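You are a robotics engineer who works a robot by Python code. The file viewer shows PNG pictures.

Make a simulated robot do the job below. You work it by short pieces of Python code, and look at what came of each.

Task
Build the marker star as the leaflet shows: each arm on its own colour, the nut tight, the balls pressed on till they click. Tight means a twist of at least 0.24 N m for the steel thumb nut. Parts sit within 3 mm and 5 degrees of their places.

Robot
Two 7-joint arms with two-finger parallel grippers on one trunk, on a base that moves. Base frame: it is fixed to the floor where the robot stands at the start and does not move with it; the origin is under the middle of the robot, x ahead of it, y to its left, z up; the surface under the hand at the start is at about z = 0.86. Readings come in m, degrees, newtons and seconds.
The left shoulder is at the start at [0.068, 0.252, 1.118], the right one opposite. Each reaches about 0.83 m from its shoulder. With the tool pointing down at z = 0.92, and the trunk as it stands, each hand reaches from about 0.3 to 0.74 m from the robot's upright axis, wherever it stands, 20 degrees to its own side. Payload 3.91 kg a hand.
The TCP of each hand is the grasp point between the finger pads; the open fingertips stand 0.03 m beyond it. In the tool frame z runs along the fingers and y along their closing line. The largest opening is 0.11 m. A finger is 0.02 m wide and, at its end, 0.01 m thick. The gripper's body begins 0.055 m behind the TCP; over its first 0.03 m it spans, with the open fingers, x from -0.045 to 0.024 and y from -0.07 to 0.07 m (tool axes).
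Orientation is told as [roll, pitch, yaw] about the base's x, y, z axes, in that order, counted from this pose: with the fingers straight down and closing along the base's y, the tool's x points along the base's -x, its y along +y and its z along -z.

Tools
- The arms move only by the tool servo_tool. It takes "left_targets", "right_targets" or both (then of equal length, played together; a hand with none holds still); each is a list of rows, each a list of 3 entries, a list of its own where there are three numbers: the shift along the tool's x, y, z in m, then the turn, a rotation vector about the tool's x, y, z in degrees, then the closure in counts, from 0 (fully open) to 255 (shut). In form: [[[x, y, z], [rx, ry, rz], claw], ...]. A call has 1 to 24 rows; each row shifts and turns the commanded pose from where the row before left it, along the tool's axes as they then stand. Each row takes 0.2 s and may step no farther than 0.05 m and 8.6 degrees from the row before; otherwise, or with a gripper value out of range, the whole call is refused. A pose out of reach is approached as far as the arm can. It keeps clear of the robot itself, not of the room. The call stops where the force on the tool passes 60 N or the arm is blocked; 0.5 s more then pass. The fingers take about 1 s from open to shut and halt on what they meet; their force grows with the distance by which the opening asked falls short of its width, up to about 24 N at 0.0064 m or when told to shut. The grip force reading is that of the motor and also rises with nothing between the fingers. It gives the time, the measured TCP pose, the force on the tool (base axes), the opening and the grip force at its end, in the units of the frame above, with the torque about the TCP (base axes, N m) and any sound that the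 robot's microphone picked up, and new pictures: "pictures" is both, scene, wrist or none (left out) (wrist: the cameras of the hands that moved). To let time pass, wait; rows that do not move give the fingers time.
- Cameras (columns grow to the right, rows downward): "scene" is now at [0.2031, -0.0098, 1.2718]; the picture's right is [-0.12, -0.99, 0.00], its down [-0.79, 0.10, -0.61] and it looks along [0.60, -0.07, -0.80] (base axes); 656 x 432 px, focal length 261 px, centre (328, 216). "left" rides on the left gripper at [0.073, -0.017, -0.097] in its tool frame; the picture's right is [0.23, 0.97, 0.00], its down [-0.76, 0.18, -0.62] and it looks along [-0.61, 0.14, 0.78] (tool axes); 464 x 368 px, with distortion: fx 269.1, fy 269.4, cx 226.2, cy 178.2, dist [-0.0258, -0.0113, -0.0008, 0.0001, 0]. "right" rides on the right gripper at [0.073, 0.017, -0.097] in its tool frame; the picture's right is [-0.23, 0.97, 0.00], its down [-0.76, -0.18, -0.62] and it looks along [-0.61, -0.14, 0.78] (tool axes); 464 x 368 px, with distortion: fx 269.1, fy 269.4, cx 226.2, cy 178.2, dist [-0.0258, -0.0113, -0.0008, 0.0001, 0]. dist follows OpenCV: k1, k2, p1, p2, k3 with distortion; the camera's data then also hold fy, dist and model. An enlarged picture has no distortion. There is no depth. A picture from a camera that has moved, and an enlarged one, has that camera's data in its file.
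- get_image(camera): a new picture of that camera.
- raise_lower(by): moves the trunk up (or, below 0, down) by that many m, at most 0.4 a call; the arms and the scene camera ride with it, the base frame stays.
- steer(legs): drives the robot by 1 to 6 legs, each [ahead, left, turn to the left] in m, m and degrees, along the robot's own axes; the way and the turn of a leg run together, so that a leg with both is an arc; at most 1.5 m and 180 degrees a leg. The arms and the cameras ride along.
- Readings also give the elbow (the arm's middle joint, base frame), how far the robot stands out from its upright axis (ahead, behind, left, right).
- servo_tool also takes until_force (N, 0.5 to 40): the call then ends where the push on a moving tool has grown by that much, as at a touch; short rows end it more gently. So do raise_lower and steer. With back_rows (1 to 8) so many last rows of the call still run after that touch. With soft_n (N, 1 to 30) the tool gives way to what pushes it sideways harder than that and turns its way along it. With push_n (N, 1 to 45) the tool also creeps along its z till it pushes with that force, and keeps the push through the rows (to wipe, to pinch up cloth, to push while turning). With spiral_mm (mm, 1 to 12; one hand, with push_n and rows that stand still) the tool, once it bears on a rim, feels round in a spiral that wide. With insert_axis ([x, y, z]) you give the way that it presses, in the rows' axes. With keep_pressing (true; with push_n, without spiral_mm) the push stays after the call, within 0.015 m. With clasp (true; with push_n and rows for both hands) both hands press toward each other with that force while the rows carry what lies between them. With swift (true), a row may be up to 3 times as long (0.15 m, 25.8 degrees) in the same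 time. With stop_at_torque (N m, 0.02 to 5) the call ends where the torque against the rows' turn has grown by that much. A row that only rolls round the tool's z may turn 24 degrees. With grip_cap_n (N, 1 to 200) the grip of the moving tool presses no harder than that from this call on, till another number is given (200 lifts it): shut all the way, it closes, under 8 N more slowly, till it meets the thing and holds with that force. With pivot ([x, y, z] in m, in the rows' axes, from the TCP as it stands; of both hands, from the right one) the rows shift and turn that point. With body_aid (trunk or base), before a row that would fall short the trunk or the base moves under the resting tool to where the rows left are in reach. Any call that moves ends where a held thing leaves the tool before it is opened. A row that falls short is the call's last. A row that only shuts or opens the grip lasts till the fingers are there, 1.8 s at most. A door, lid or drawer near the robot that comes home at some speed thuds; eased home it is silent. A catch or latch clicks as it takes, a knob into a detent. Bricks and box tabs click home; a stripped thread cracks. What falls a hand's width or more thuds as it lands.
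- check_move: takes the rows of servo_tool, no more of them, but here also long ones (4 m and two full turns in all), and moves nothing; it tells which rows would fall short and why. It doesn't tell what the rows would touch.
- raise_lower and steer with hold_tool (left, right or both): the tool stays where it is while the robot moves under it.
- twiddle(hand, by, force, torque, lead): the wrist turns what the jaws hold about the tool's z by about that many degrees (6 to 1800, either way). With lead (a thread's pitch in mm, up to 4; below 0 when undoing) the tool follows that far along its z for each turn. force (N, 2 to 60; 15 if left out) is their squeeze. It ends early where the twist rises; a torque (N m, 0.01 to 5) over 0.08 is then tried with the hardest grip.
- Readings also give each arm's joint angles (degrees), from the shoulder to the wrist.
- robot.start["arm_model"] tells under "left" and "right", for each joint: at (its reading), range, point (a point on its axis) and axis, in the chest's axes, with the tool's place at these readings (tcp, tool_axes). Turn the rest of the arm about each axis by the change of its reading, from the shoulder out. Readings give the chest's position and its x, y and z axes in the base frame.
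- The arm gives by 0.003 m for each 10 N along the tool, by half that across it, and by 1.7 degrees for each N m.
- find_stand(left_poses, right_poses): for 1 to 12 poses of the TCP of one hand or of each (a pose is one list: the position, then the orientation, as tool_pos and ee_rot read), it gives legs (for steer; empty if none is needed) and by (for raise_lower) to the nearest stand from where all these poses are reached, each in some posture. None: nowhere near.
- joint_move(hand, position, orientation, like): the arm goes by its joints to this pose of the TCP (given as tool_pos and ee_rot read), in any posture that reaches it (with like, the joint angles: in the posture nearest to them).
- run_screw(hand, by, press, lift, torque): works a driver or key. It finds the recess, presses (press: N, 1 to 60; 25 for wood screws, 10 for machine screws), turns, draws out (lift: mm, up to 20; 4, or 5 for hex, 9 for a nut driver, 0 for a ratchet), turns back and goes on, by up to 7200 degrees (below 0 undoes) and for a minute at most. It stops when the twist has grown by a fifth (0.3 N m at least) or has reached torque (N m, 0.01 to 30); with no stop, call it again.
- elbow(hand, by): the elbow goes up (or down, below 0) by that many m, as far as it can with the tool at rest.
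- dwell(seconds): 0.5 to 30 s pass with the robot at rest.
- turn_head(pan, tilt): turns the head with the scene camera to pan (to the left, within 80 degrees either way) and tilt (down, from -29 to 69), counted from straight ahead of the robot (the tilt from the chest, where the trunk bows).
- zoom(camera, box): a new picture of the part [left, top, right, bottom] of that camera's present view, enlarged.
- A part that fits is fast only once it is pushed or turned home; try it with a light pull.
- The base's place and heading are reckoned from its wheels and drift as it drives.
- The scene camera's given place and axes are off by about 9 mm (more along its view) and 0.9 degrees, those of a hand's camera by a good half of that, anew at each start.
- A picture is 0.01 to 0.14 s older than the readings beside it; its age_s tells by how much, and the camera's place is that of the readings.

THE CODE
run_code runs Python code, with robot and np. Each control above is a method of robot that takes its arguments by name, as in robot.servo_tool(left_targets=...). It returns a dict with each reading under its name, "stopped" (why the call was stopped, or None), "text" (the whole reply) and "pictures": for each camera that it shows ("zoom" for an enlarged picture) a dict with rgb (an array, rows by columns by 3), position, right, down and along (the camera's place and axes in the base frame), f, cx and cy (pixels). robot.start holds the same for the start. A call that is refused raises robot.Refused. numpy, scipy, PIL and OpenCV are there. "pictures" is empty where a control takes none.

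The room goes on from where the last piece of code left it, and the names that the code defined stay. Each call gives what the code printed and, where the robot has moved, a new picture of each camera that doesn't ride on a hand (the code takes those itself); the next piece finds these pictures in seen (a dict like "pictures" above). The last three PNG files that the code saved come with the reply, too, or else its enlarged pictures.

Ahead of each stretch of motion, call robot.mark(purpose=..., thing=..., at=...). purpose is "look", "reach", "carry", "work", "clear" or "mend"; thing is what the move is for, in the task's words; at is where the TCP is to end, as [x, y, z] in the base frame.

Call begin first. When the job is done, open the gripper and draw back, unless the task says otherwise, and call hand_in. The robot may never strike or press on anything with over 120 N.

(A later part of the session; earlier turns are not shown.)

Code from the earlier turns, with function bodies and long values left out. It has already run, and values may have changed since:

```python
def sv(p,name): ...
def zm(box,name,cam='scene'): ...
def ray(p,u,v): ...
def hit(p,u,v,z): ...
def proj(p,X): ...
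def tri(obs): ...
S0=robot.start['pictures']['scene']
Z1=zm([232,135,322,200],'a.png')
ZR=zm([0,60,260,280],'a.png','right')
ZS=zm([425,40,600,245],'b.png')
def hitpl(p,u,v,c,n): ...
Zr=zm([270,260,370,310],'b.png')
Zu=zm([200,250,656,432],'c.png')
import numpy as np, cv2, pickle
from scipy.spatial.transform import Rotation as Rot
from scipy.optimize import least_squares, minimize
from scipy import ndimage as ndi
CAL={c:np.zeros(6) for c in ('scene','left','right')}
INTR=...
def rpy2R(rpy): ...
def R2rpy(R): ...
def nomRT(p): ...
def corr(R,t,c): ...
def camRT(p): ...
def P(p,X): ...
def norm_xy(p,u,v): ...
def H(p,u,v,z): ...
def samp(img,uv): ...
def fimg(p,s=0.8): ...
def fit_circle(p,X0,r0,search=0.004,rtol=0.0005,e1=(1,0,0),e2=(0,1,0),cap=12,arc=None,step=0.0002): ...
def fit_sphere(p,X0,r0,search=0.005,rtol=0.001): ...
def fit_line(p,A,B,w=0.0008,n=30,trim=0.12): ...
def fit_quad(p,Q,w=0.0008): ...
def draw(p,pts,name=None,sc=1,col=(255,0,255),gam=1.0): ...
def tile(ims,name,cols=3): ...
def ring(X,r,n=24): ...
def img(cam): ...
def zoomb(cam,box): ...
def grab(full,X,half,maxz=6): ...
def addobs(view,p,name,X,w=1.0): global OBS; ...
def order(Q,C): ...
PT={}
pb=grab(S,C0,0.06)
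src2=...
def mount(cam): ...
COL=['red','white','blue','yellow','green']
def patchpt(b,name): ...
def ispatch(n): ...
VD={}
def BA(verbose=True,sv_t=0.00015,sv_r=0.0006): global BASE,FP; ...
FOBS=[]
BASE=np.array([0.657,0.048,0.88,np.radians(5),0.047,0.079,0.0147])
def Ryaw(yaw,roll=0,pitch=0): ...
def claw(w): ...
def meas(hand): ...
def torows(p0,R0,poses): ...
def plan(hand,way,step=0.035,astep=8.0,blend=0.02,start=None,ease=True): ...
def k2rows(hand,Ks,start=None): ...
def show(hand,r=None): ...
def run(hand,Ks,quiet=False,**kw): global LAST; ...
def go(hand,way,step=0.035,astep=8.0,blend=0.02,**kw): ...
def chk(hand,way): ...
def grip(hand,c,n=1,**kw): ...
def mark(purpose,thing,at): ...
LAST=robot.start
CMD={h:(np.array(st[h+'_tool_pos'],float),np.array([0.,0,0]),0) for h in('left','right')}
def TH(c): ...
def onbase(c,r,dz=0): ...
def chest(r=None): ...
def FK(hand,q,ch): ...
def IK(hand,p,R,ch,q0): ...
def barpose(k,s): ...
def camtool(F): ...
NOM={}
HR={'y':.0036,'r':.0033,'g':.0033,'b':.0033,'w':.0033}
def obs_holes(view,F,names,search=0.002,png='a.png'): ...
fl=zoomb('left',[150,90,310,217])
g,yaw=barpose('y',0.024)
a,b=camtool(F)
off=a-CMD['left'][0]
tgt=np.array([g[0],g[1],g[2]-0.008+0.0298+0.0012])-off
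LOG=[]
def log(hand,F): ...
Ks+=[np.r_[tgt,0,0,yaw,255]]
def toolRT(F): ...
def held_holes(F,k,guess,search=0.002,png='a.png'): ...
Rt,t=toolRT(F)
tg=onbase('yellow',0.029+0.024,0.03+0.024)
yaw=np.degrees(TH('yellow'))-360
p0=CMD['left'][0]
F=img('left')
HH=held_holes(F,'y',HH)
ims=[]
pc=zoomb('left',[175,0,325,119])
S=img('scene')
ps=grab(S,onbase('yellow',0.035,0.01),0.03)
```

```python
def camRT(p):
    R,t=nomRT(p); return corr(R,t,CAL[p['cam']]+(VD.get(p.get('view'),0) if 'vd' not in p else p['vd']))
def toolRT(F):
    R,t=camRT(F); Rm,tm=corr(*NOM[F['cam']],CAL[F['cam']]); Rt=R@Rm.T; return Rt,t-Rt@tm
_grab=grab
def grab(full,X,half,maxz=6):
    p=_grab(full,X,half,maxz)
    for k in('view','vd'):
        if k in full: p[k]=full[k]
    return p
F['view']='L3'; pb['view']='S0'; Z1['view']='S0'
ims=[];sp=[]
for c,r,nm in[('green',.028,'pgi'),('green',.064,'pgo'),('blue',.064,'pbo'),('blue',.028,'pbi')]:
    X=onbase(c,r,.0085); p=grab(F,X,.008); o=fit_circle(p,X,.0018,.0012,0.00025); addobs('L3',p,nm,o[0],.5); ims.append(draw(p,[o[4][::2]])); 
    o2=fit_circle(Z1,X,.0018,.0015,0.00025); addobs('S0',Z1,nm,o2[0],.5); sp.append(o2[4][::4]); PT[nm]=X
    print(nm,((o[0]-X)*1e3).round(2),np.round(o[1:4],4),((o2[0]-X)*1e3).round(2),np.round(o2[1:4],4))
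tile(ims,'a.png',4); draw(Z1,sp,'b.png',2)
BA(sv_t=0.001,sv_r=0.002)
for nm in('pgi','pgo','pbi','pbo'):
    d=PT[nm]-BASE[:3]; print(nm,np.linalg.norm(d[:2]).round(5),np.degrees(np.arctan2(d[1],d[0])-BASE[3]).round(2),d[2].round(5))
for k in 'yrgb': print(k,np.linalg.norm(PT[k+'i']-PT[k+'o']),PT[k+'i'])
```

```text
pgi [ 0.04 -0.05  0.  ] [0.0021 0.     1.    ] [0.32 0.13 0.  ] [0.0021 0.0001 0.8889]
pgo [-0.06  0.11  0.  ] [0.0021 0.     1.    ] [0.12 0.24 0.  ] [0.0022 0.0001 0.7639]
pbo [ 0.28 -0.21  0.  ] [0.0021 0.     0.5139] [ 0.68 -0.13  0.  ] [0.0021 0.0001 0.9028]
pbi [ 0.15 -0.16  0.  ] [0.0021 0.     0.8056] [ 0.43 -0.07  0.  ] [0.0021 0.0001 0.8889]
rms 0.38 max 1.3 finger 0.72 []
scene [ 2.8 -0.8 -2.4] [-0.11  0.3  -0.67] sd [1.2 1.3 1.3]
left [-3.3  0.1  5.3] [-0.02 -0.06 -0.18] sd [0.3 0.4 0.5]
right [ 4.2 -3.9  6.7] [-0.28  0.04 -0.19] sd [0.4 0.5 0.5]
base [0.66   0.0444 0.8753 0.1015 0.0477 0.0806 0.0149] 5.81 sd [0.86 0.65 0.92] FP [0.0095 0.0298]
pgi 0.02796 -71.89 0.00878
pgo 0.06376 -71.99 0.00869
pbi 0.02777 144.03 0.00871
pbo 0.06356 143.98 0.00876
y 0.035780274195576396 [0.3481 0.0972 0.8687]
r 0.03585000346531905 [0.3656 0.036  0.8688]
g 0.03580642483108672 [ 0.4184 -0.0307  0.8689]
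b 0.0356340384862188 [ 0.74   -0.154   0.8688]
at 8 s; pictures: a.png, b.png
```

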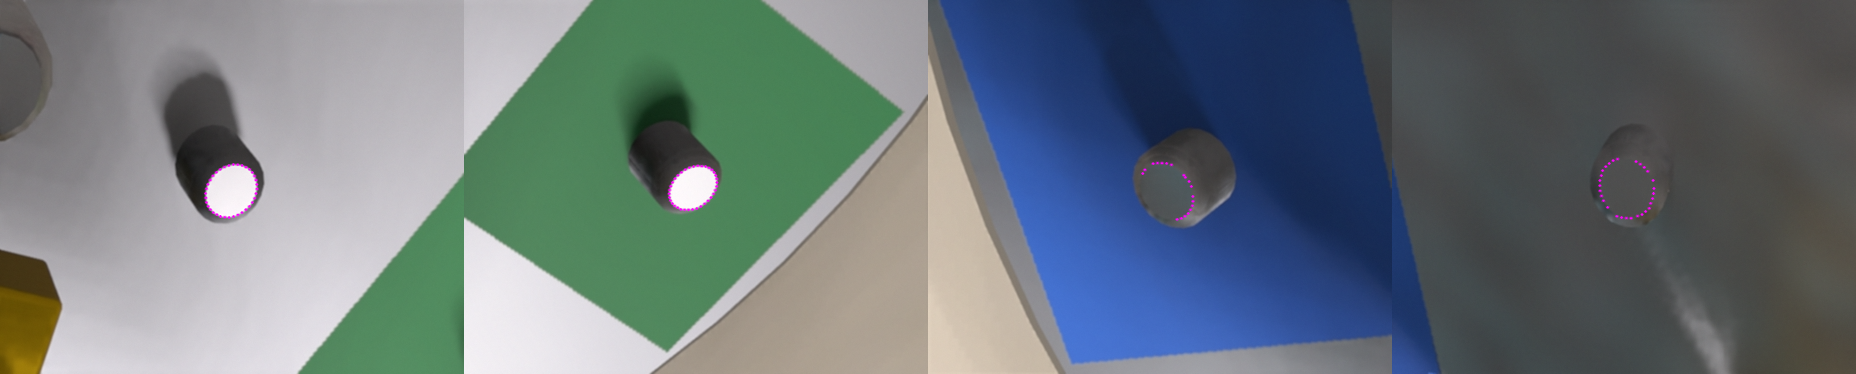

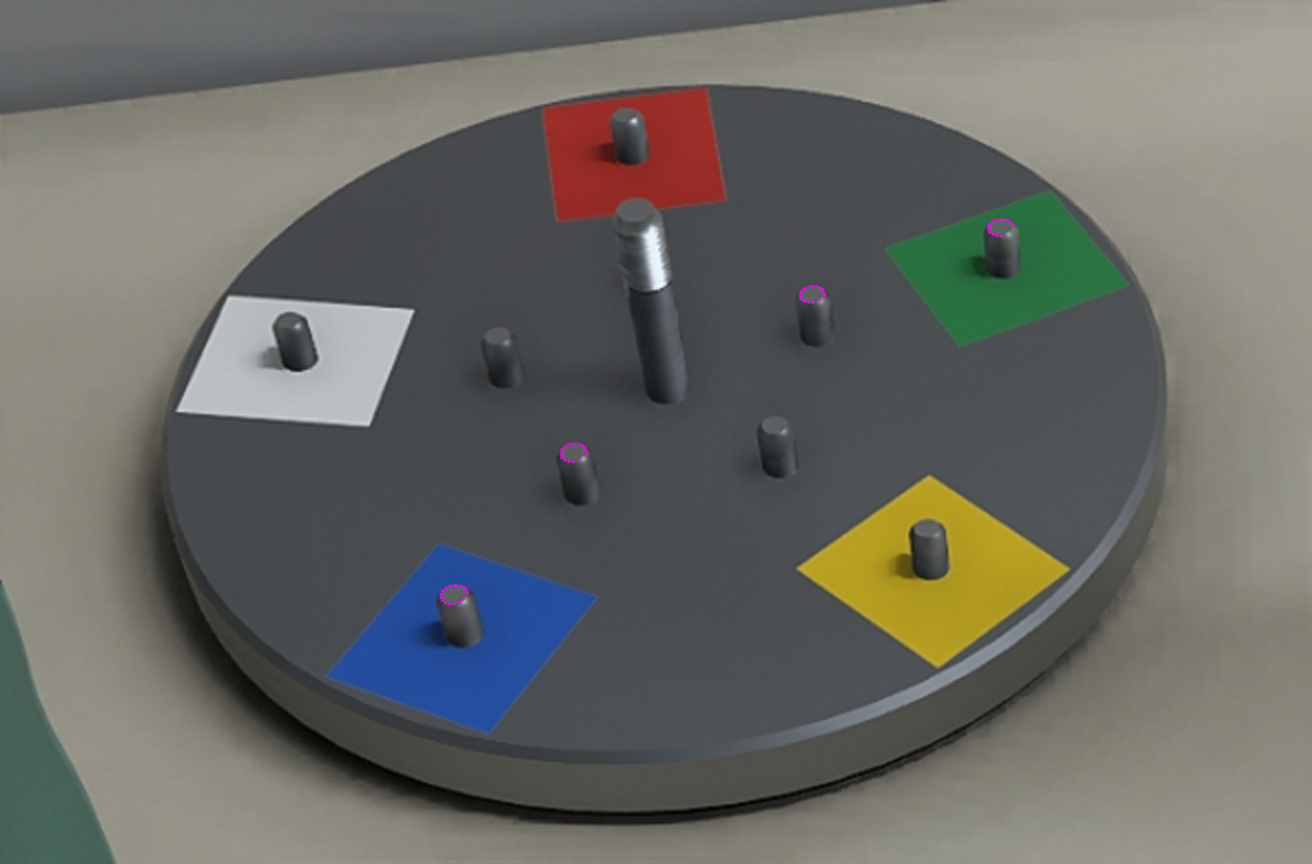

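```python
src2=src2.replace("(X[flat,2]-X[flat,2].mean())/0.0003]","(X[flat,2]-X[flat,2].mean())/0.0003,[(np.linalg.norm(X[names.index(k+'i')]-X[names.index(k+'o')])-0.036)/0.00004 for k in ('y','r','g','pg')]]").replace("sv_t=0.00015,sv_r=0.0006","sv_t=0.001,sv_r=0.002")
exec(src2); BA()
print({k:(v[:3]*1e3).round(1).tolist()+np.degrees(v[3:]).round(2).tolist() for k,v in VD.items()})
HH=held_holes(F,'y',HH,png=None)
Rt,t=toolRT(F); W=t+HH@Rt.T; print(t,R2rpy(Rt),W)
S['view']='S0'; ps['view']='S0'
o=fit_circle(ps,W[1],.0036,.003); print('scene outer hole',((o[0]-W[1])*1e3).round(2),o[1:4])
Q,s=fit_quad(ps,np.array([PT['blue%d'%i] for i in range(4)])); print('scene patch',((Q.mean(0)-onbase('blue',(BASE[4]+BASE[5])/2))*1e3).round(2))
def align(c,W,t):
    A=np.array([onbase(c,.028),onbase(c,.064)]); u=W[1]-W[0]; dy=(TH(c)-np.arctan2(u[1],u[0])+np.pi)%(2*np.pi)-np.pi
    m=t+Rot.from_rotvec([0,0,dy]).apply(W.mean(0)-t); d=A.mean(0)+[0,0,.008]-m
    print('shift',(d*1e3).round(2),'dyaw',np.degrees(dy).round(2)); return d,np.degrees(dy)
d,dy=align('yellow',W,t)
```

```text
rms 0.39 max 1.4 finger 0.73 []
scene [ 2.9 -0.8 -3. ] [-0.12  0.3  -0.67] sd [1.2 1.3 1.3]
left [-3.3  0.2  5.3] [-0.01 -0.06 -0.17] sd [0.3 0.4 0.5]
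right [ 4.1 -3.9  6.7] [-0.28  0.05 -0.18] sd [0.4 0.5 0.5]
base [0.6607 0.0444 0.8747 0.1015 0.0478 0.0807 0.015 ] 5.81 sd [0.75 0.65 0.85] FP [0.0095 0.0298]
{'L0': [0.4, -1.3, 0.7, 0.03, 0.03, 0.07], 'L1': [-0.4, -0.3, -0.6, 0.04, 0.01, 0.03], 'L2': [-0.3, 0.1, -0.7, 0.0, -0.03, -0.0], 'L3': [0.9, -1.1, -1.1, 0.02, -0.0, -0.0], 'R0': [-0.1, 0.1, -0.3, -0.05, -0.02, -0.0], 'S0': [0.1, -0.0, -0.0, -0.0, 0.01, -0.03]}
hole [24.35  0.14 22.85] [0.0034 0.     0.8194]
hole [-11.78   0.32  22.82] [0.0037 0.     0.8889]
spacing 0.03613
[0.6264 0.0102 0.9288] [   0.0892   -0.0103 -138.0069] [[0.6446 0.0264 0.906 ]
 [0.6179 0.0021 0.906 ]]
scene outer hole [0.29 0.15 0.  ] (np.float64(0.003414628230047077), np.float64(9.918030763202873e-05), np.float64(1.0))
scene patch [ 0.05 -0.07  0.  ]
shift [ -4.92  -0.43 -23.28] dyaw -0.46
at 8 s; pictures: 111_zoom.png, 112_zoom.png
```

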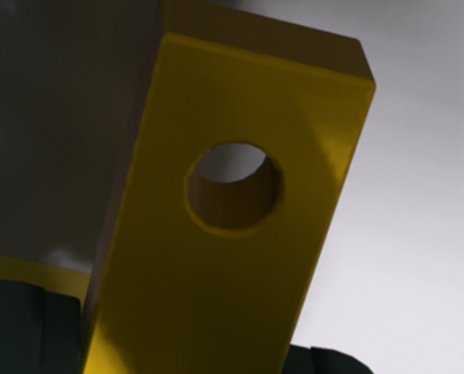

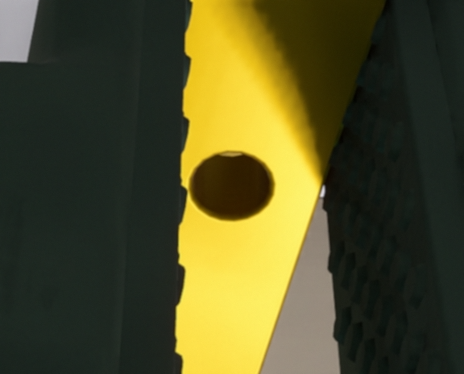

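```python
src5=r'''
PLACED=set()
def model_edges():
    E=[];N=[]; ri,ro,w=BASE[4:7]
    for k,c in enumerate(COL):
        a=k*2*np.pi/5; u=np.array([np.cos(a),np.sin(a)]); n=np.array([-u[1],u[0]])
        for s in(-1,1):
            for r in np.linspace(ri+.002,ro-.002,14): E.append(u*r+n*s*w); N.append(n*s)
            for l in (np.linspace(.0105,.0135,4) if c in PLACED else np.linspace(.001,.0135,7)):
                E+= [u*ri+n*s*l,u*ro+n*s*l]; N+=[-u,u]
    return np.array(E),np.array(N)
def vis_hand(F,X,width=None,heldw=0.010):
    """not hidden by the gripper body, the fingers or a held bar"""
    uv=P(F,X); R,c=camRT(F); ok=(uv[:,0]>6)&(uv[:,0]<INTR[F['cam']]['w']-6)&(uv[:,1]>6)&(uv[:,1]<INTR[F['cam']]['h']-6)&(((X-c)@R)[:,2]>0.02)
    if F['cam']=='scene': return ok
    Rt,t=toolRT(F); Xt=(X-t)@Rt; ct=(c-t)@Rt; wd=width or LAST[F['cam']+'_grip_width']
    u=uv[:,0] if F['cam']=='left' else 455-uv[:,0]
    ok&=uv[:,1]<198+u*0.155+(22 if F['cam']=='right' else 0)
    for z in np.linspace(-.05,.031,15):
        q=ct+(Xt-ct)*((z-ct[2])/(Xt[:,2]-ct[2]))[:,None]
        ok&=~((np.abs(q[:,0])<.016)&(np.abs(q[:,1])>wd/2-.002)&(np.abs(q[:,1])<wd/2+.017)&(Xt[:,2]>z-.002))
        if z>.02 and heldw: ok&=~((np.abs(q[:,1])<heldw)&(q[:,0]<.04))
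    return ok
def locate(F,B0=None,search=0.006,png='b.png',zs=0.001,dth=(0,),heldw=0.010,verbose=True):
    B=np.array(BASE[:4] if B0 is None else B0[:4],float); E,N=model_edges(); z0=B[2]
    def world(B,E):
        c,s=np.cos(B[3]),np.sin(B[3]); return np.c_[B[0]+c*E[:,0]-s*E[:,1],B[1]+s*E[:,0]+c*E[:,1],np.full(len(E),B[2])]
    ok=vis_hand(F,world(B,E),heldw=heldw); E,N=E[ok],N[ok]
    G=F if F['cam']!='scene' else grab(F,B[:3],0.085)
    im=fimg(G); h=0.0008; best=(-1,)
    for dt in dth:
      for dx in np.arange(-search,search+1e-9,.0006):
        for dy in np.arange(-search,search+1e-9,.0006):
            b=B+[dx,dy,0,np.radians(dt)]; s=np.sqrt(np.minimum(np.linalg.norm(samp(im,P(G,world(b,E+N*h)))-samp(im,P(G,world(b,E-N*h))),axis=1),50)).mean()
            if s>best[0]: best=(s,b)
    B=best[1]; kk=np.round(np.arctan2(E[:,1],E[:,0])/(2*np.pi/5)).astype(int)%5
    ps={k:grab(F,world(B,E[kk==k]).mean(0),0.027) for k in set(kk) if (kk==k).sum()>5}
    for w in(0.0012,0.0006):
        M=[];EE=[];NN=[];KK=[]
        for k,p in ps.items():
            e,n=E[kk==k],N[kk==k]; rr=np.linspace(-w,w,49); im=fimg(p); h=0.00018
            v=lambda o: samp(im,P(p,world(B,(e[:,None]+n[:,None]*(rr+o)[None,:,None]).reshape(-1,2)))).reshape(len(e),49,3)
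            d=ndi.gaussian_filter1d(np.linalg.norm(v(h)-v(-h),axis=-1),1.5,axis=1); j=d.argmax(1); g=(j>0)&(j<48)&(d.max(1)>7)
            M.append(world(B,e+n*rr[j][:,None])[g]); EE.append(e[g]); NN.append(n[g]); KK+=[k]*g.sum()
        M=np.vstack(M);EE=np.vstack(EE);NN=np.vstack(NN);KK=np.array(KK); cpos=camRT(F)[1]
        def res(b):
            Q=cpos+(M-cpos)*((b[2]-cpos[2])/(M[:,2]-cpos[2]))[:,None]; nn=world(np.r_[0,0,0,b[3]],NN)
            return np.r_[((Q-world(b,EE))*nn).sum(1)/0.0001,(b[2]-z0)/zs*2]
        s=least_squares(res,B,loss='cauchy',f_scale=1.5,x_scale=[1e-3,1e-3,1e-3,1e-2]); B=s.x
    inl=np.abs(s.fun[:-1])<2.5; sd=np.sqrt(np.diag(np.linalg.inv(s.jac.T@s.jac)))
    if verbose: print('locate',B[:3],np.degrees(B[3]).round(2),'d',((B[:3]-BASE[:3])*1e3).round(2),'inl',inl.sum(),'/',len(E),{COL[k]:int((inl&(KK==k)).sum()) for k in ps},'rms',(s.fun[:-1][inl].std()*.1).round(3),'sd',(sd*1e3).round(2))
    if png: draw(G,[M[inl]],png,2 if G is F else 1.5)
    return B
def onB(B,c,r,dz=0):
    th=B[3]+COL.index(c)*2*np.pi/5; return B[:3]+np.array([r*np.cos(th),r*np.sin(th),dz])
def alignB(B,c,F,HH):
    Rt,t=toolRT(F); W=t+HH@Rt.T
    A=np.array([onB(B,c,.028),onB(B,c,.064)]); u=W[1]-W[0]; v=A[1]-A[0]; dy=(np.arctan2(v[1],v[0])-np.arctan2(u[1],u[0])+np.pi)%(2*np.pi)-np.pi
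    m=t+Rot.from_rotvec([0,0,dy]).apply(W.mean(0)-t); d=A.mean(0)+[0,0,.008]-m
    print('shift',(d*1e3).round(2),'dyaw',np.degrees(dy).round(2),'tilt',R2rpy(Rt).round(2)); return d,np.degrees(dy)
'''
open('lib5.py','w').write(src5); exec(src5)
F2=dict(F); F2.pop('view'); B=locate(F2,png=None); d,dy=alignB(B,'yellow',F2,HH)
p0,r0,_=CMD['left']
go('left',[(p0+d+[0,0,.0115],r0[2]+dy,255)],step=0.006)
F=img('left'); log('left',F); B=locate(F); d,dy=alignB(B,'yellow',F,HH)
```

```text
locate [0.659  0.0436 0.8745] 5.81 d [-1.64 -0.84 -0.19] inl 98 / 98 {'blue': 42, 'green': 56} rms 0.037 sd [0.02 0.02 0.03 0.28]
shift [ -4.91  -0.44 -23.29] dyaw -0.46 tilt [   0.09   -0.03 -138.01]
left t 9.0 pos [0.6192 0.0075 0.917 ] rot [0.1, 0.1, -138.6] cmd [0.6197 0.0094 0.9154] [   0.     0.  -138.6] F [0.7, 0.1, -1.2] T [0.01, 0.01, 0.01] w 0.0153 gf 24.4 stop None {"left joints allow a turn about the tool's z of": [80.0, -260.0]}
camtool [0.6195 0.0078 0.9167] [   0.15   -0.03 -138.54] cam-cmd [-0.2 -1.6  1.3] read-cmd [-0.5 -1.9  1.6]
locate [0.6593 0.0438 0.8743] 5.76 d [-1.38 -0.62 -0.43] inl 94 / 94 {'blue': 38, 'green': 56} rms 0.042 sd [0.02 0.02 0.03 0.28]
shift [  0.62   1.41 -11.55] dyaw 0.02 tilt [   0.15   -0.03 -138.54]
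at 9 s; pictures: scene, b.png
```

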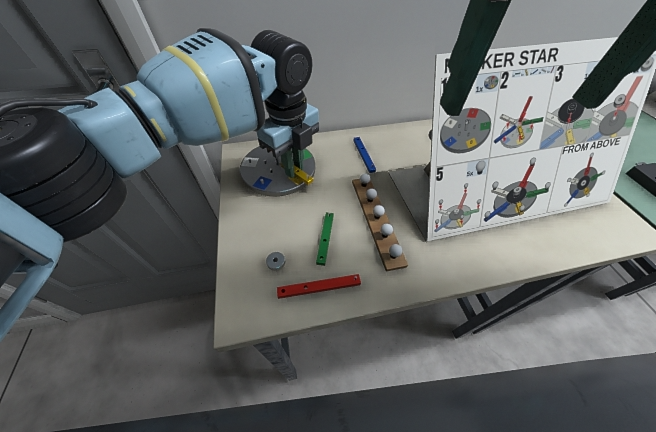

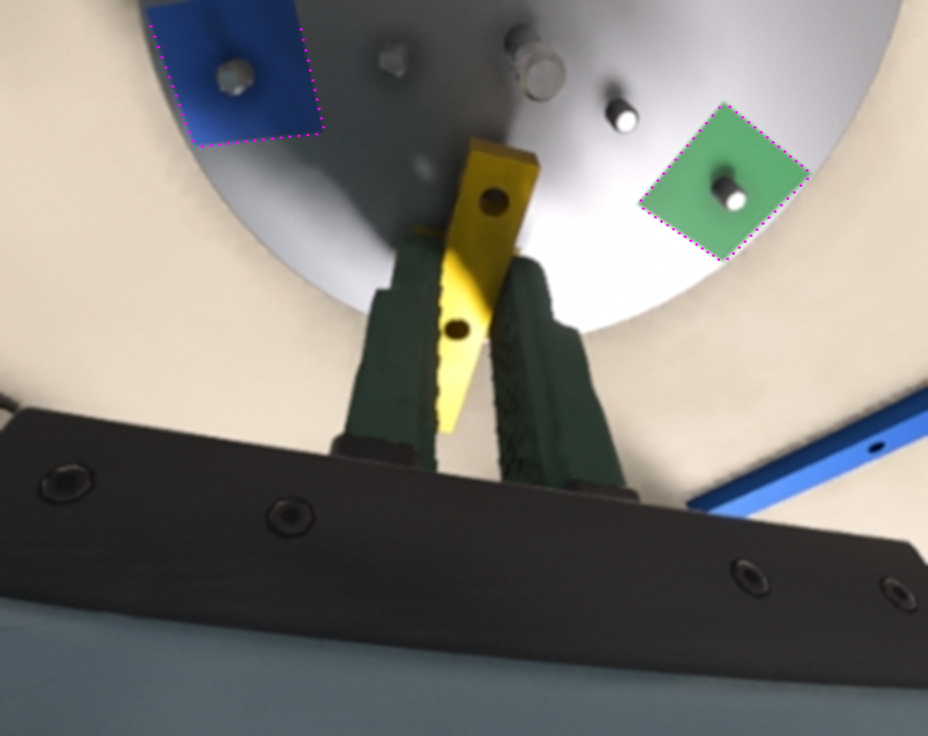

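```python
p0,r0,_=CMD['left']
go('left',[(p0+[d[0],d[1],-.0015],r0[2]+dy,255)],step=0.006)
F=img('left'); log('left',F); B=locate(F,B,search=.002,png=None); d,dy=alignB(B,'yellow',F,HH); sv(F,'a.png')
```

```text
left t 9.5 pos [0.6211 0.0109 0.915 ] rot [0.1, 0.1, -138.5] cmd [0.6203 0.0108 0.9139] [   0.     0.  -138.5] F [-0.3, -0.8, -0.5] T [-0.03, -0.01, -0.04] w 0.0153 gf 24.0 stop None {"left joints allow a turn about the tool's z of": [80.0, -260.0]}
camtool [0.6215 0.0103 0.9148] [   0.14   -0.03 -138.58] cam-cmd [ 1.2 -0.4  0.9] read-cmd [0.8 0.1 1.1]
locate [0.66   0.0442 0.8736] 5.73 d [-0.69 -0.19 -1.14] inl 108 / 108 {'blue': 52, 'green': 56} rms 0.042 sd [0.02 0.02 0.03 0.24]
shift [ -0.75  -0.69 -10.36] dyaw 0.04 tilt [   0.14   -0.03 -138.58]
at 10 s; pictures: scene, a.png
```

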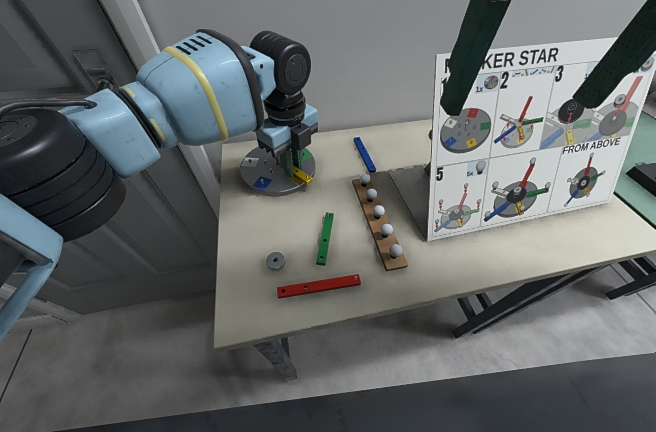

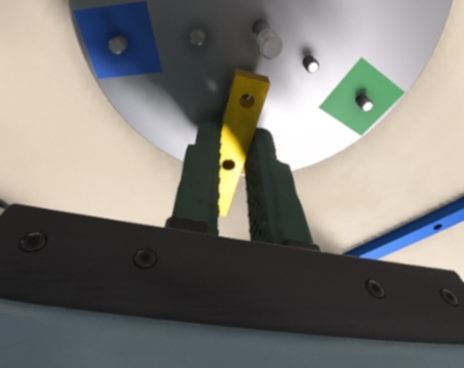

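```python
p0,r0,_=CMD['left']; dd=np.array([d[0]*.8,d[1],0])
Ks=[np.r_[p0+dd+[0,0,-z],r0,255] for z in(.001,.003,.006,.009,.0112)]
r=run('left',Ks,until_force=6); print(r['text'][:300])
F=img('left'); log('left',F); B=locate(F,B,search=.002,png=None); d,dy=alignB(B,'yellow',F,HH); sv(F,'a.png')
S=img('scene'); sv(grab(S,onbase('yellow',0.05,0.005),0.03),'b.png')
```

```text
left t 10.7 pos [0.6201 0.0099 0.9075] rot [0.1, 0.1, -138.5] cmd [0.6197 0.0101 0.9027] [   0.     0.  -138.5] F [1.0, 1.0, 4.7] T [0.01, 0.04, 0.01] w 0.0153 gf 24.1 stop None {"left joints allow a turn about the tool's z of": [80.0, -260.0]}
time: 10.7
left_tool_pos: [0.6201, 0.0099, 0.9075]
left_ee_rot: [0.1, 0.1, -138.5]
left_force: [1.0, 1.0, 4.7]
left_wrist_torque: [0.01, 0.04, 0.01]
left_grip_width: 0.0153
left_gripper_force: 24.1
left_joint angles: [115.6, 0.8, -88.9, 51.1, 87.0, -89.0, -88.2]
left_elbow: [0.4005, 0.2281, 1.1015]

camtool [0.6202 0.0086 0.9067] [   0.15    0.08 -138.32] cam-cmd [ 0.4 -1.5  4. ] read-cmd [ 0.4 -0.2  4.8]
locate [0.6593 0.0438 0.8746] 5.95 d [-1.41 -0.59 -0.15] inl 97 / 97 {'blue': 41, 'green': 56} rms 0.039 sd [0.02 0.02 0.03 0.29]
shift [-0.01  0.51 -1.33] dyaw -0.01 tilt [   0.15    0.08 -138.32]
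at 11 s; pictures: scene, a.png, b.png
```

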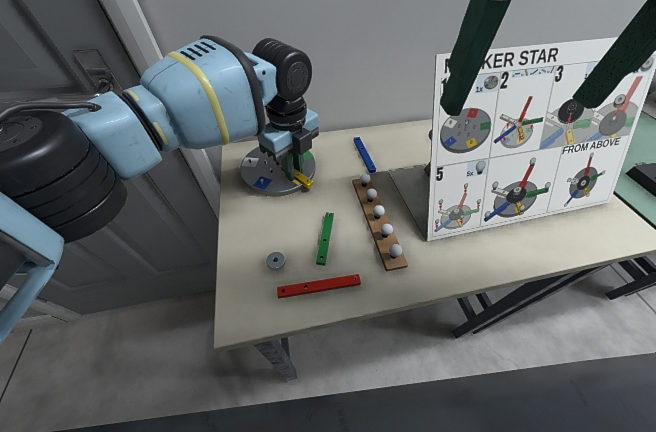

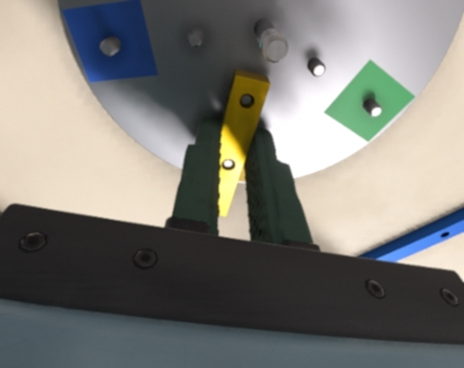

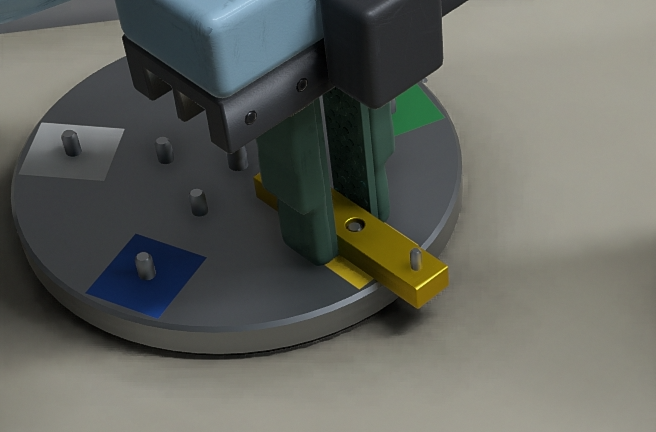

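```python
S['view']='S0'
p=grab(S,onbase('yellow',0.08,0.005),0.01); u,v=P(p,onbase('yellow',0.07,0.005))[0].astype(int)
def box(c,L,z0,z1,w=.008):
    th=TH(c); n=np.array([-np.sin(th),np.cos(th),0]); out=[]
    for z in(z0,z1):
        for s in(-1,1): out+=[onbase(c,r,z)+n*s*w for r in np.linspace(.018,.018+L,12)]
    return np.array(out)
im1=draw(p,[box('yellow',.085,0,.009)],sc=3)[(v-70)*3:(v+70)*3,(u-100)*3:(u+100)*3]
Zr['view']='S0'; a,b=PT['ri'],PT['ro']; uu=(b-a)/.036; nn=np.array([-uu[1],uu[0],0])
pts=[a+uu*s+nn*k*.008+[0,0,z] for s in np.linspace(-.01,.128,20) for k in(-1,1) for z in(0,-.009)]
im2=draw(Zr,[pts],sc=3)[190*3:330*3,20*3:220*3]
tile([im1,im2],'a.png')
```

```text
at 11 s; pictures: a.png
```

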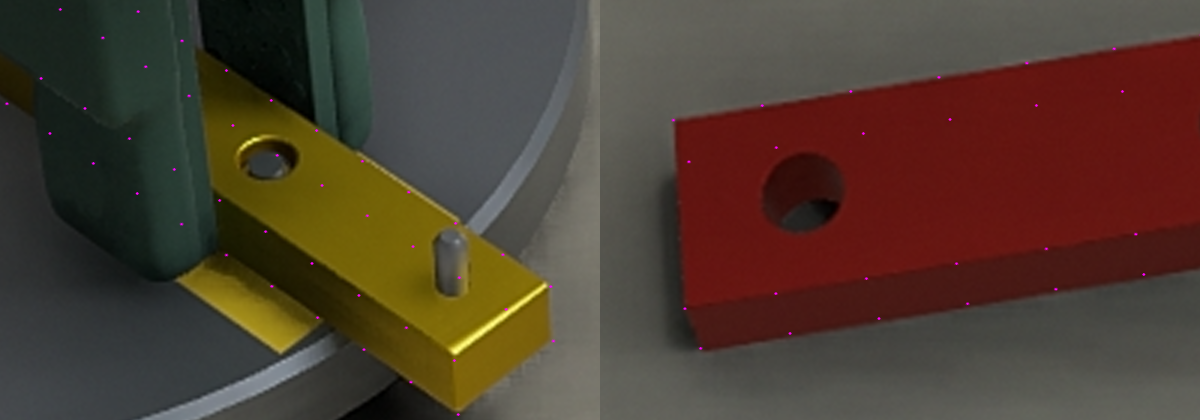

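```python
PLACED.add('yellow')
src5b=src5[src5.index('def alignB'):].replace('[0,0,.008]','[0,0,.0095]'); exec(src5b)
p0,r0,_=CMD['left']; c=claw(.034)
mark('clear','yellow arm',p0+[0,0,.05])
run('left',[np.r_[p0+[0,0,.001],r0,c]]*2,quiet=True); show('left')
g,yaw=barpose('g',0.026); print(g,yaw)
mark('reach','green arm',[g[0],g[1],0.89])
go('left',[(p0+[0,0,.04],r0[2],c),(np.array([g[0]+.01,g[1],.95]),yaw-4,c),(np.array([g[0]-.001,g[1]+.0005,.915]),yaw,c)],astep=8.3)
F=img('left'); log('left',F)
def see_bar(F,k,search=.003,png='a.png'):
    out=[];ims=[]
    for n in(k+'i',k+'o'):
        p=grab(F,PT[n],0.012); o=fit_circle(p,PT[n],HR[k],search); print(n,((o[0]-PT[n])*1e3).round(2),np.round(o[1:4],4)); out.append(o[0]); ims.append(draw(p,[o[4][::2]]))
    if png: tile(ims+[F['rgb']],png)
    return np.array(out)
Wb=see_bar(F,'g')
```

```text
left t 11.9 pos [0.6203 0.0096 0.9074] rot [0.1, 0.1, -138.5] cmd [0.6197 0.0101 0.9037] [   0.     0.  -138.5] F [1.2, -0.5, 2.4] T [-0.03, 0.05, -0.01] w 0.0342 gf 0.1 stop None {"left joints allow a turn about the tool's z of": [80.0, -260.0]}
[ 0.4435 -0.0376  0.8683] -15.04562399015594
left t 15.8 pos [ 0.4439 -0.0364  0.9151] rot [-0.1, 0.2, -15.0] cmd [ 0.4425 -0.0371  0.915 ] [  0.   0. -15.] F [0.6, 0.0, -0.3] T [0.02, 0.03, 0.01] w 0.0343 gf 0.0 stop None {"left joints allow a turn about the tool's z of": [240.0, -100.0]}
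camtool [ 0.4442 -0.0371  0.9158] [ -0.1   -0.04 -14.94] cam-cmd [1.7 0.  0.8] read-cmd [1.4 0.7 0.1]
gi [0.27 1.14 0.  ] [0.0033 0.     1.    ]
go [0.22 1.19 0.  ] [0.0033 0.     1.    ]
at 16 s; pictures: scene, a.png
```

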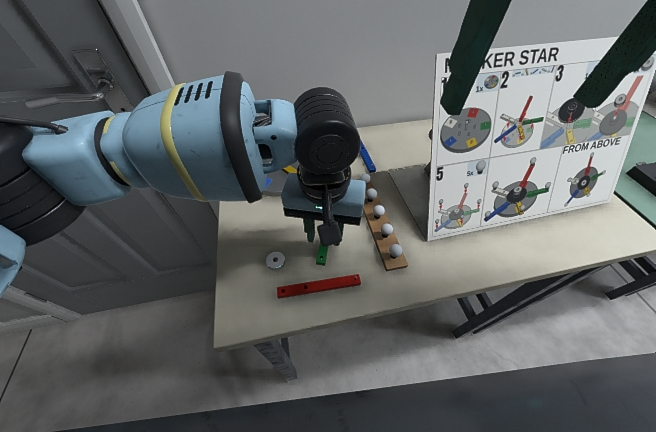

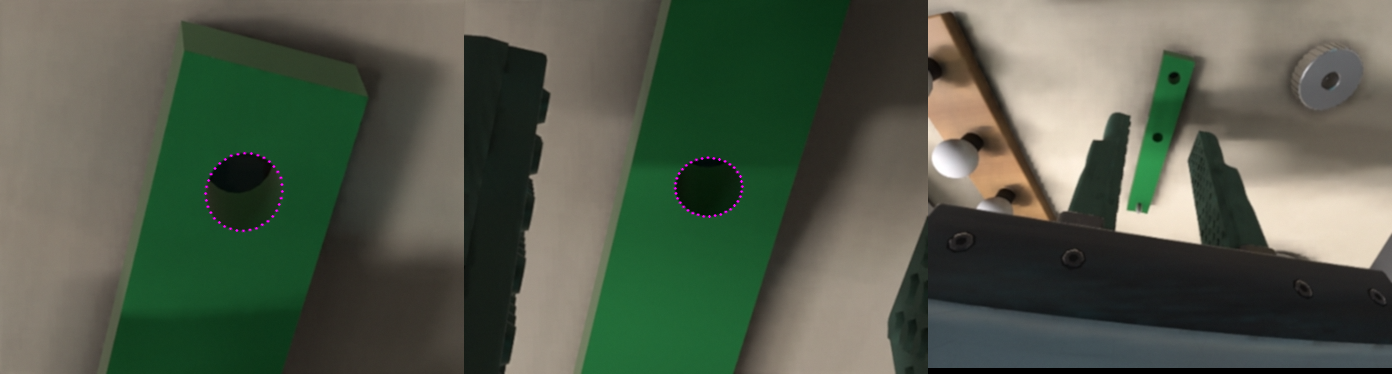

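```python
def pick_bar(hand,F,Wb,s,flip=False,zt=0.0246):
    Rt,t=toolRT(F); u=(Wb[1]-Wb[0]); u/=np.linalg.norm(u); g=Wb.mean(0)+u*(s-.018)+[0,0,zt]
    dy=(np.degrees(np.arctan2(u[1],u[0]))+180*flip-R2rpy(Rt)[2]+180)%360-180
    p0,r0,c=CMD[hand]; tgt=p0+g-t; print('corr',((g-t)*1e3).round(1),dy.round(2))
    Ks=plan(hand,[(tgt+[0,0,.012],r0+[0,0,dy],c),(tgt,r0+[0,0,dy],c)],step=0.012)+[np.r_[tgt,r0+[0,0,dy],255]]
    run(hand,Ks)
    sg=-1 if flip else 1
    return np.array([[sg*s,0,zt],[sg*(s-.036),0,zt]])
def held2(F,k,HH,png='a.png',search=.002):
    HH=held_holes(F,k,HH,search,png); Rm,tm=corr(*NOM[F['cam']],CAL[F['cam']]); sc=0.036/np.linalg.norm(HH[0]-HH[1])
    H2=tm+(HH-tm)*sc; print('scaled',(H2*1e3).round(2).tolist()); return H2
for n,X in zip(('gi','go'),Wb): addobs('L4',F,n,X,.5)
HH=pick_bar('left',F,Wb,0.026)
F=img('left'); log('left',F); HH=held2(F,'g',HH,png=None)
assert 0.012<LAST['left_grip_width']<0.018
tg=onbase('green',0.028+HH[0,0],0.0095+HH[0,2]+0.013)+[-.0018,0.0003,-.0015]; yaw=np.degrees(TH('green'))-360
mark('carry','green arm',tg-[0,0,.013])
p0,r0,_=CMD['left']
go('left',[(p0+[0,0,.04],r0[2],255),(tg+[-0.005,0,.022],yaw+1,255),(tg,yaw,255)],step=.03)
F=img('left'); log('left',F); HH=held2(F,'g',HH); B=locate(F); d,dy=alignB(B,'green',F,HH)
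```

```text
corr [ -0.4   0.6 -22.9] -0.05
left t 17.2 pos [ 0.4426 -0.0364  0.8927] rot [-0.1, 0.2, -15.1] cmd [ 0.4421 -0.0364  0.8921] [  0.    0.  -15.1] F [-0.8, -0.2, -0.7] T [0.03, -0.04, 0.0] w 0.0154 gf 24.2 stop None {"left joints allow a turn about the tool's z of": [240.0, -100.0]}
camtool [ 0.4435 -0.0364  0.8931] [ -0.13  -0.08 -15.19] cam-cmd [1.4 0.1 1. ] read-cmd [0.5 0.  0.6]
hole [24.91  0.34 24.6 ] [0.0033 0.     1.    ]
hole [-10.78   0.01  24.6 ] [0.0033 0.     1.    ]
spacing 0.03569
scaled [[24.52, 0.51, 25.63], [-11.48, 0.18, 25.63]]
left t 19.7 pos [ 0.655  -0.0058  0.9425] rot [-0.3, 0.2, -60.8] cmd [ 0.6801 -0.0033  0.9214] [  0.    0.  -66.2] F [-1.0, -0.3, 0.1] T [0.0, -0.02, 0.01] w 0.0154 gf 24.1 stop None {'left hand out of reach, approached as far as the arm can': 'row 10 (row 10: the arm is stretched; short by 0.025 m and 5.0 degrees)', "left joints allow a turn about the tool's z of": [140.0, -200.0]}
camtool [ 0.6545 -0.007   0.9422] [ -0.26  -0.03 -60.69] cam-cmd [-25.6  -3.6  20.8] read-cmd [-25.1  -2.5  21.1]
hole [24.46  0.52 25.63] [0.0034 0.     1.    ]
hole [-11.55   0.17  25.63] [0.0033 0.     1.    ]
spacing 0.03602
scaled [[24.49, 0.5, 25.57], [-11.51, 0.16, 25.57]]
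locate [0.6615 0.044  0.8738] 5.88 d [ 0.78 -0.42 -0.92] inl 109 / 110 {'red': 56, 'white': 10, 'yellow': 43} rms 0.074 sd [0.03 0.02 0.04 0.28]
shift [ 28.05   2.92 -33.27] dyaw -4.89 tilt [ -0.26  -0.03 -60.69]
at 20 s; pictures: scene, a.png, b.png
```

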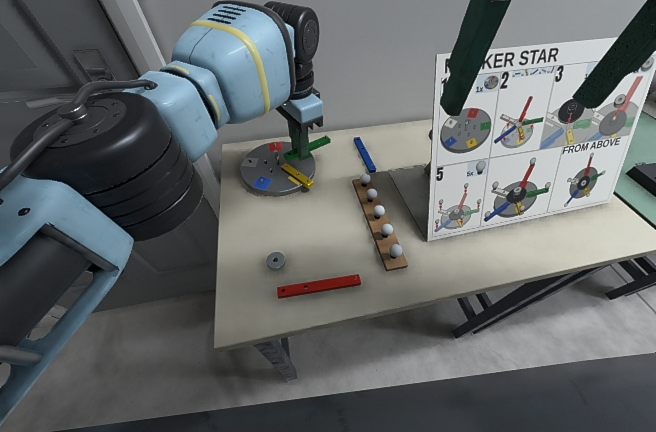

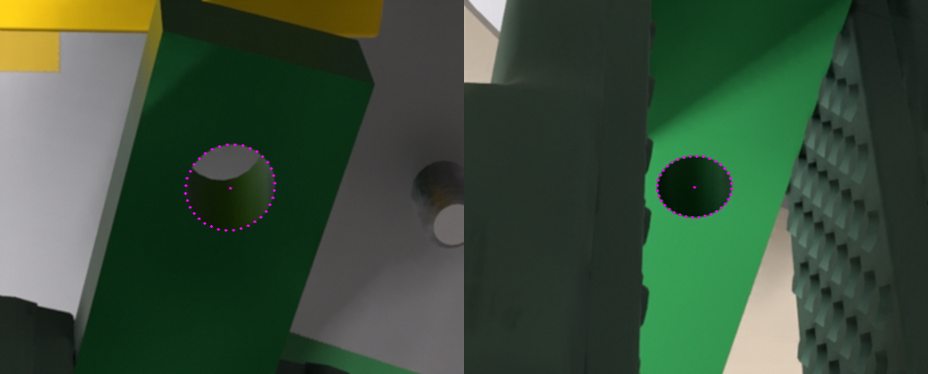

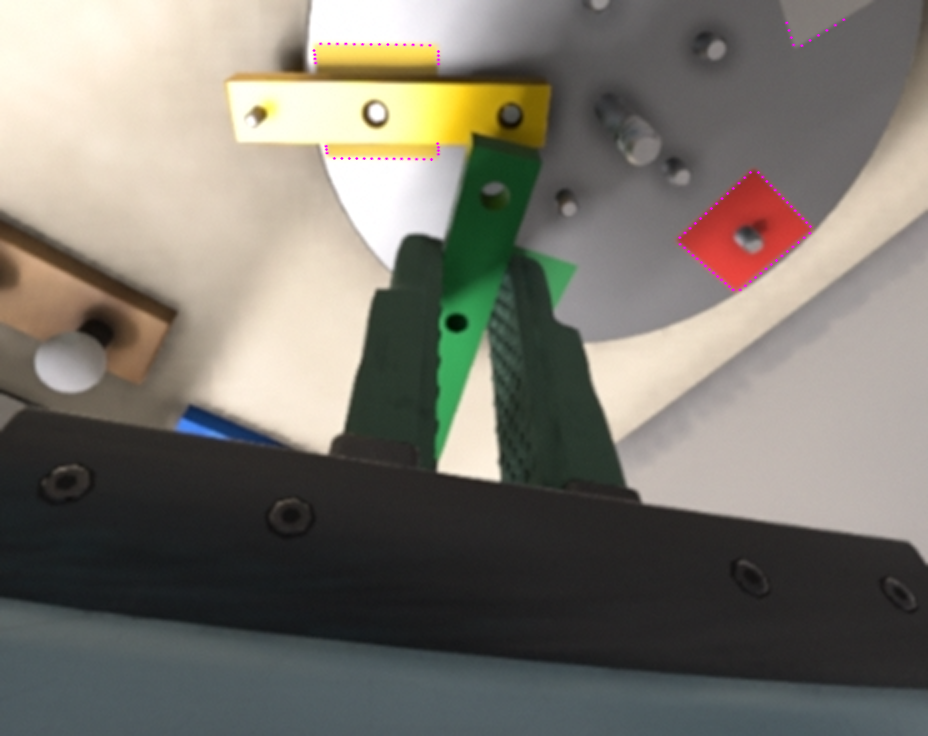

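```python
def tri2(obs):
    A=np.zeros((3,3)); b=np.zeros(3); rs=[]
    for p,u,v in obs:
        R,o=camRT(p); d=R@np.r_[norm_xy(p,u,v),1]; d/=np.linalg.norm(d); M=np.eye(3)-np.outer(d,d); A+=M; b+=M@o; rs.append((o,M))
    X=np.linalg.solve(A,b); return X,[float(round(np.linalg.norm(M@(X-o)),4)) for o,M in rs]
ZS.update(cam='scene',view='S0'); ZR.update(cam='right',view='R0'); Zu.update(cam='scene',view='S0'); S0.update(cam='scene',view='S0')
pts=[]
for a,b in [((174,423),(369,24)),((555,342),(24,156)),((309,89),(300,329)),((286,266),(287,175)),((504,301),(77,180)),((269,153),(326,269))]:
    X,e=tri2([(ZS,*a),(ZR,*b)]); print(X,e); pts.append(X)
pts=np.array(pts); c=pts.mean(0); n=np.linalg.svd(pts-c)[2][2]; print(n)
def HP(p,u,v,c,n):
    R,o=camRT(p); d=R@np.r_[norm_xy(p,u,v),1]; return o+d*((c-o)@n)/(d@n)
TL=HP(ZS,192,29,c,n); print('top-left',TL,HP(S0,622,37,c,n)); LEAF=np.array([pts[0],pts[1],TL+pts[1]-pts[0],TL])
print('foot',H(ZS,94,278,.861),'cap',H(ZS,177,200,.862),'leg',H(Zu,123,357,0),H(Zu,140,356,0),'rleg',H(Zu,367,297,0),H(Zu,362,288,0))
print('table',H(S0,214,348,.858),H(S0,222,144,.858),H(S0,433,119,.858),H(S0,656,250,.858),H(Zu,596,85,.858),H(Zu,655,140,.858))
print(LAST['text'])
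```

```text
[ 0.4336 -0.2279  0.8661] [0.0003, 0.0003]
[ 0.4887 -0.6469  0.8593] [0.0001, 0.0001]
[ 0.572  -0.3068  1.0848] [0.0001, 0.0001]
[ 0.5092 -0.3154  0.9718] [0.0, 0.0]
[ 0.5042 -0.557   0.9116] [0.0005, 0.0005]
[ 0.5516 -0.2844  1.0481] [0.0002, 0.0002]
[ 0.8556  0.1166 -0.5044]
top-left [ 0.5832 -0.2097  1.1229] [ 0.6264 -0.5372  1.1205]
foot [ 0.6245 -0.2072  0.861 ] cap [ 0.7497 -0.3453  0.862 ] leg [0.3323 0.1347 0.    ] [0.3293 0.086  0.    ] rleg [ 0.408  -0.6334  0.    ] [ 0.4355 -0.6283  0.    ]
table [0.2951 0.1372 0.858 ] [0.7693 0.1863 0.858 ] [ 0.8253 -0.3862  0.858 ] [ 0.3732 -0.6497  0.858 ] [ 0.5189 -0.6884  0.858 ] [ 0.4163 -0.6901  0.858 ]
time: 19.7
left_tool_pos: [0.655, -0.0058, 0.9425]
left_ee_rot: [-0.3, 0.2, -60.8]
left_force: [-1.0, -0.3, 0.1]
left_wrist_torque: [0.0, -0.02, 0.01]
left_grip_width: 0.0154
left_gripper_force: 24.1
left_joint angles: [119.0, -15.0, -85.3, 18.5, 86.0, -92.1, -27.4]
left_elbow: [0.3828, 0.1347, 1.1231]
left hand out of reach, approached as far as the arm can: row 10 (row 10: the arm is stretched; short by 0.025 m and 5.0 degrees)
right_tool_pos: [0.3847, -0.1946, 1.1905]
right_ee_rot: [0.1, 0.0, -0.1]
right_force: [-0.5, 0.4, 0.1]
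right_wrist_torque: [-0.04, -0.01, -0.01]
right_grip_width: 0.1098
right_gripper_force: 0.1
right_joint angles: [142.6, 42.3, -70.7, 110.0, -58.1, 115.1, -101.8]
right_elbow: [0.3046, -0.4562, 1.2343]
left joints allow a turn about the tool's z of: [140.0, -200.0]
trunk travel left (down, up): [-0.382, 0.132]
robot x, y, heading: [0.0023, -0.0004, -0.1]
stands out: [0.714, 0.297, 0.32, 0.527]
chest position: [0.0497, -0.0002, 1.1286]
chest axes: [[0.8799, -0.0001, -0.4752], [-0.0001, 1.0, -0.0003], [0.4752, 0.0003, 0.8799]]
head pan, tilt: [-6.9, 52.7]
at 20 s; pictures: none, as the robot has not moved
```

```python
p=zoomb('scene',[150,270,500,432]); p['view']='S0'
draw(p,[ring([0,0,z],.297,120) for z in(0.05,.25)],'a.png',1.5,gam=.7)
print(H(S0,328,392,0),H(S0,328,392,.25))
```

```text
[ 0.271  -0.0356  0.    ] [ 0.2574 -0.0311  0.25  ]
at 20 s; pictures: a.png
```

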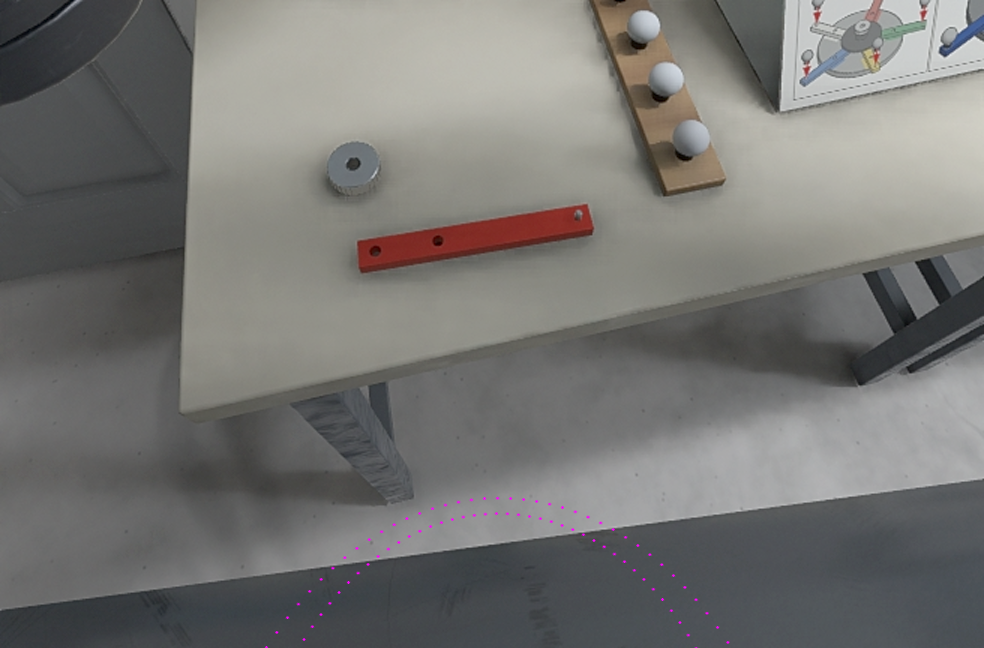

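```python
mark('carry','green arm',onbase('green',0.0525,0.035))
LAST=robot.steer(legs=[[0.045,-0.12,0]],hold_tool='left'); print(LAST['text'])
def sync(hand):
    y=LAST[hand+'_ee_rot']; y0=CMD[hand][1][2]
    CMD[hand]=(np.array(LAST[hand+'_tool_pos'],float),np.array([y[0],y[1],y0+(y[2]-y0+180)%360-180]),CMD[hand][2])
sync('left'); sync('right')
F=img('left'); log('left',F); B=locate(F,search=.01,dth=(-1,0,1)); d,dy=alignB(B,'green',F,HH)
Rf=img('right'); sv(Rf,'a.png')
```

```text
time: 23.0
left_tool_pos: [0.6528, -0.0062, 0.942]
left_ee_rot: [-0.1, 0.1, -60.7]
left_force: [1.0, 0.2, -0.4]
left_wrist_torque: [0.03, 0.0, 0.03]
left_grip_width: 0.0154
left_gripper_force: 23.7
left_joint angles: [117.9, 18.9, -86.7, 69.9, 88.6, -93.0, -9.8]
left_elbow: [0.4342, 0.2128, 1.1197]
right_tool_pos: [0.432, -0.3111, 1.1901]
right_ee_rot: [0.1, 0.0, 0.0]
right_force: [0.8, 1.0, 0.5]
right_wrist_torque: [-0.04, 0.0, 0.0]
right_grip_width: 0.1098
right_gripper_force: 0.0
right_joint angles: [142.6, 42.3, -70.7, 110.1, -58.2, 115.1, -101.8]
right_elbow: [0.3499, -0.5743, 1.2373]
trunk travel left (down, up): [-0.383, 0.131]
robot x, y, heading: [0.0439, -0.1206, 0.0]
stands out: [0.669, 0.297, 0.402, 0.527]
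chest position: [0.0956, -0.1177, 1.1279]
chest axes: [[0.8802, 0.0017, -0.4746], [-0.0021, 1.0, -0.0003], [0.4746, 0.0012, 0.8802]]
head pan, tilt: [-6.9, 52.7]
camtool [ 0.6532 -0.0046  0.9432] [ -0.11   0.02 -60.6 ] cam-cmd [0.4 1.6 1.2] read-cmd [0. 0. 0.]
locate [0.6621 0.0446 0.875 ] 5.73 d [1.39 0.17 0.23] inl 112 / 114 {'red': 56, 'white': 14, 'yellow': 42} rms 0.064 sd [0.03 0.02 0.04 0.26]
shift [ 29.82   1.05 -33.22] dyaw -5.11 tilt [ -0.11   0.02 -60.6 ]
at 23 s; pictures: scene, b.png, a.png
```

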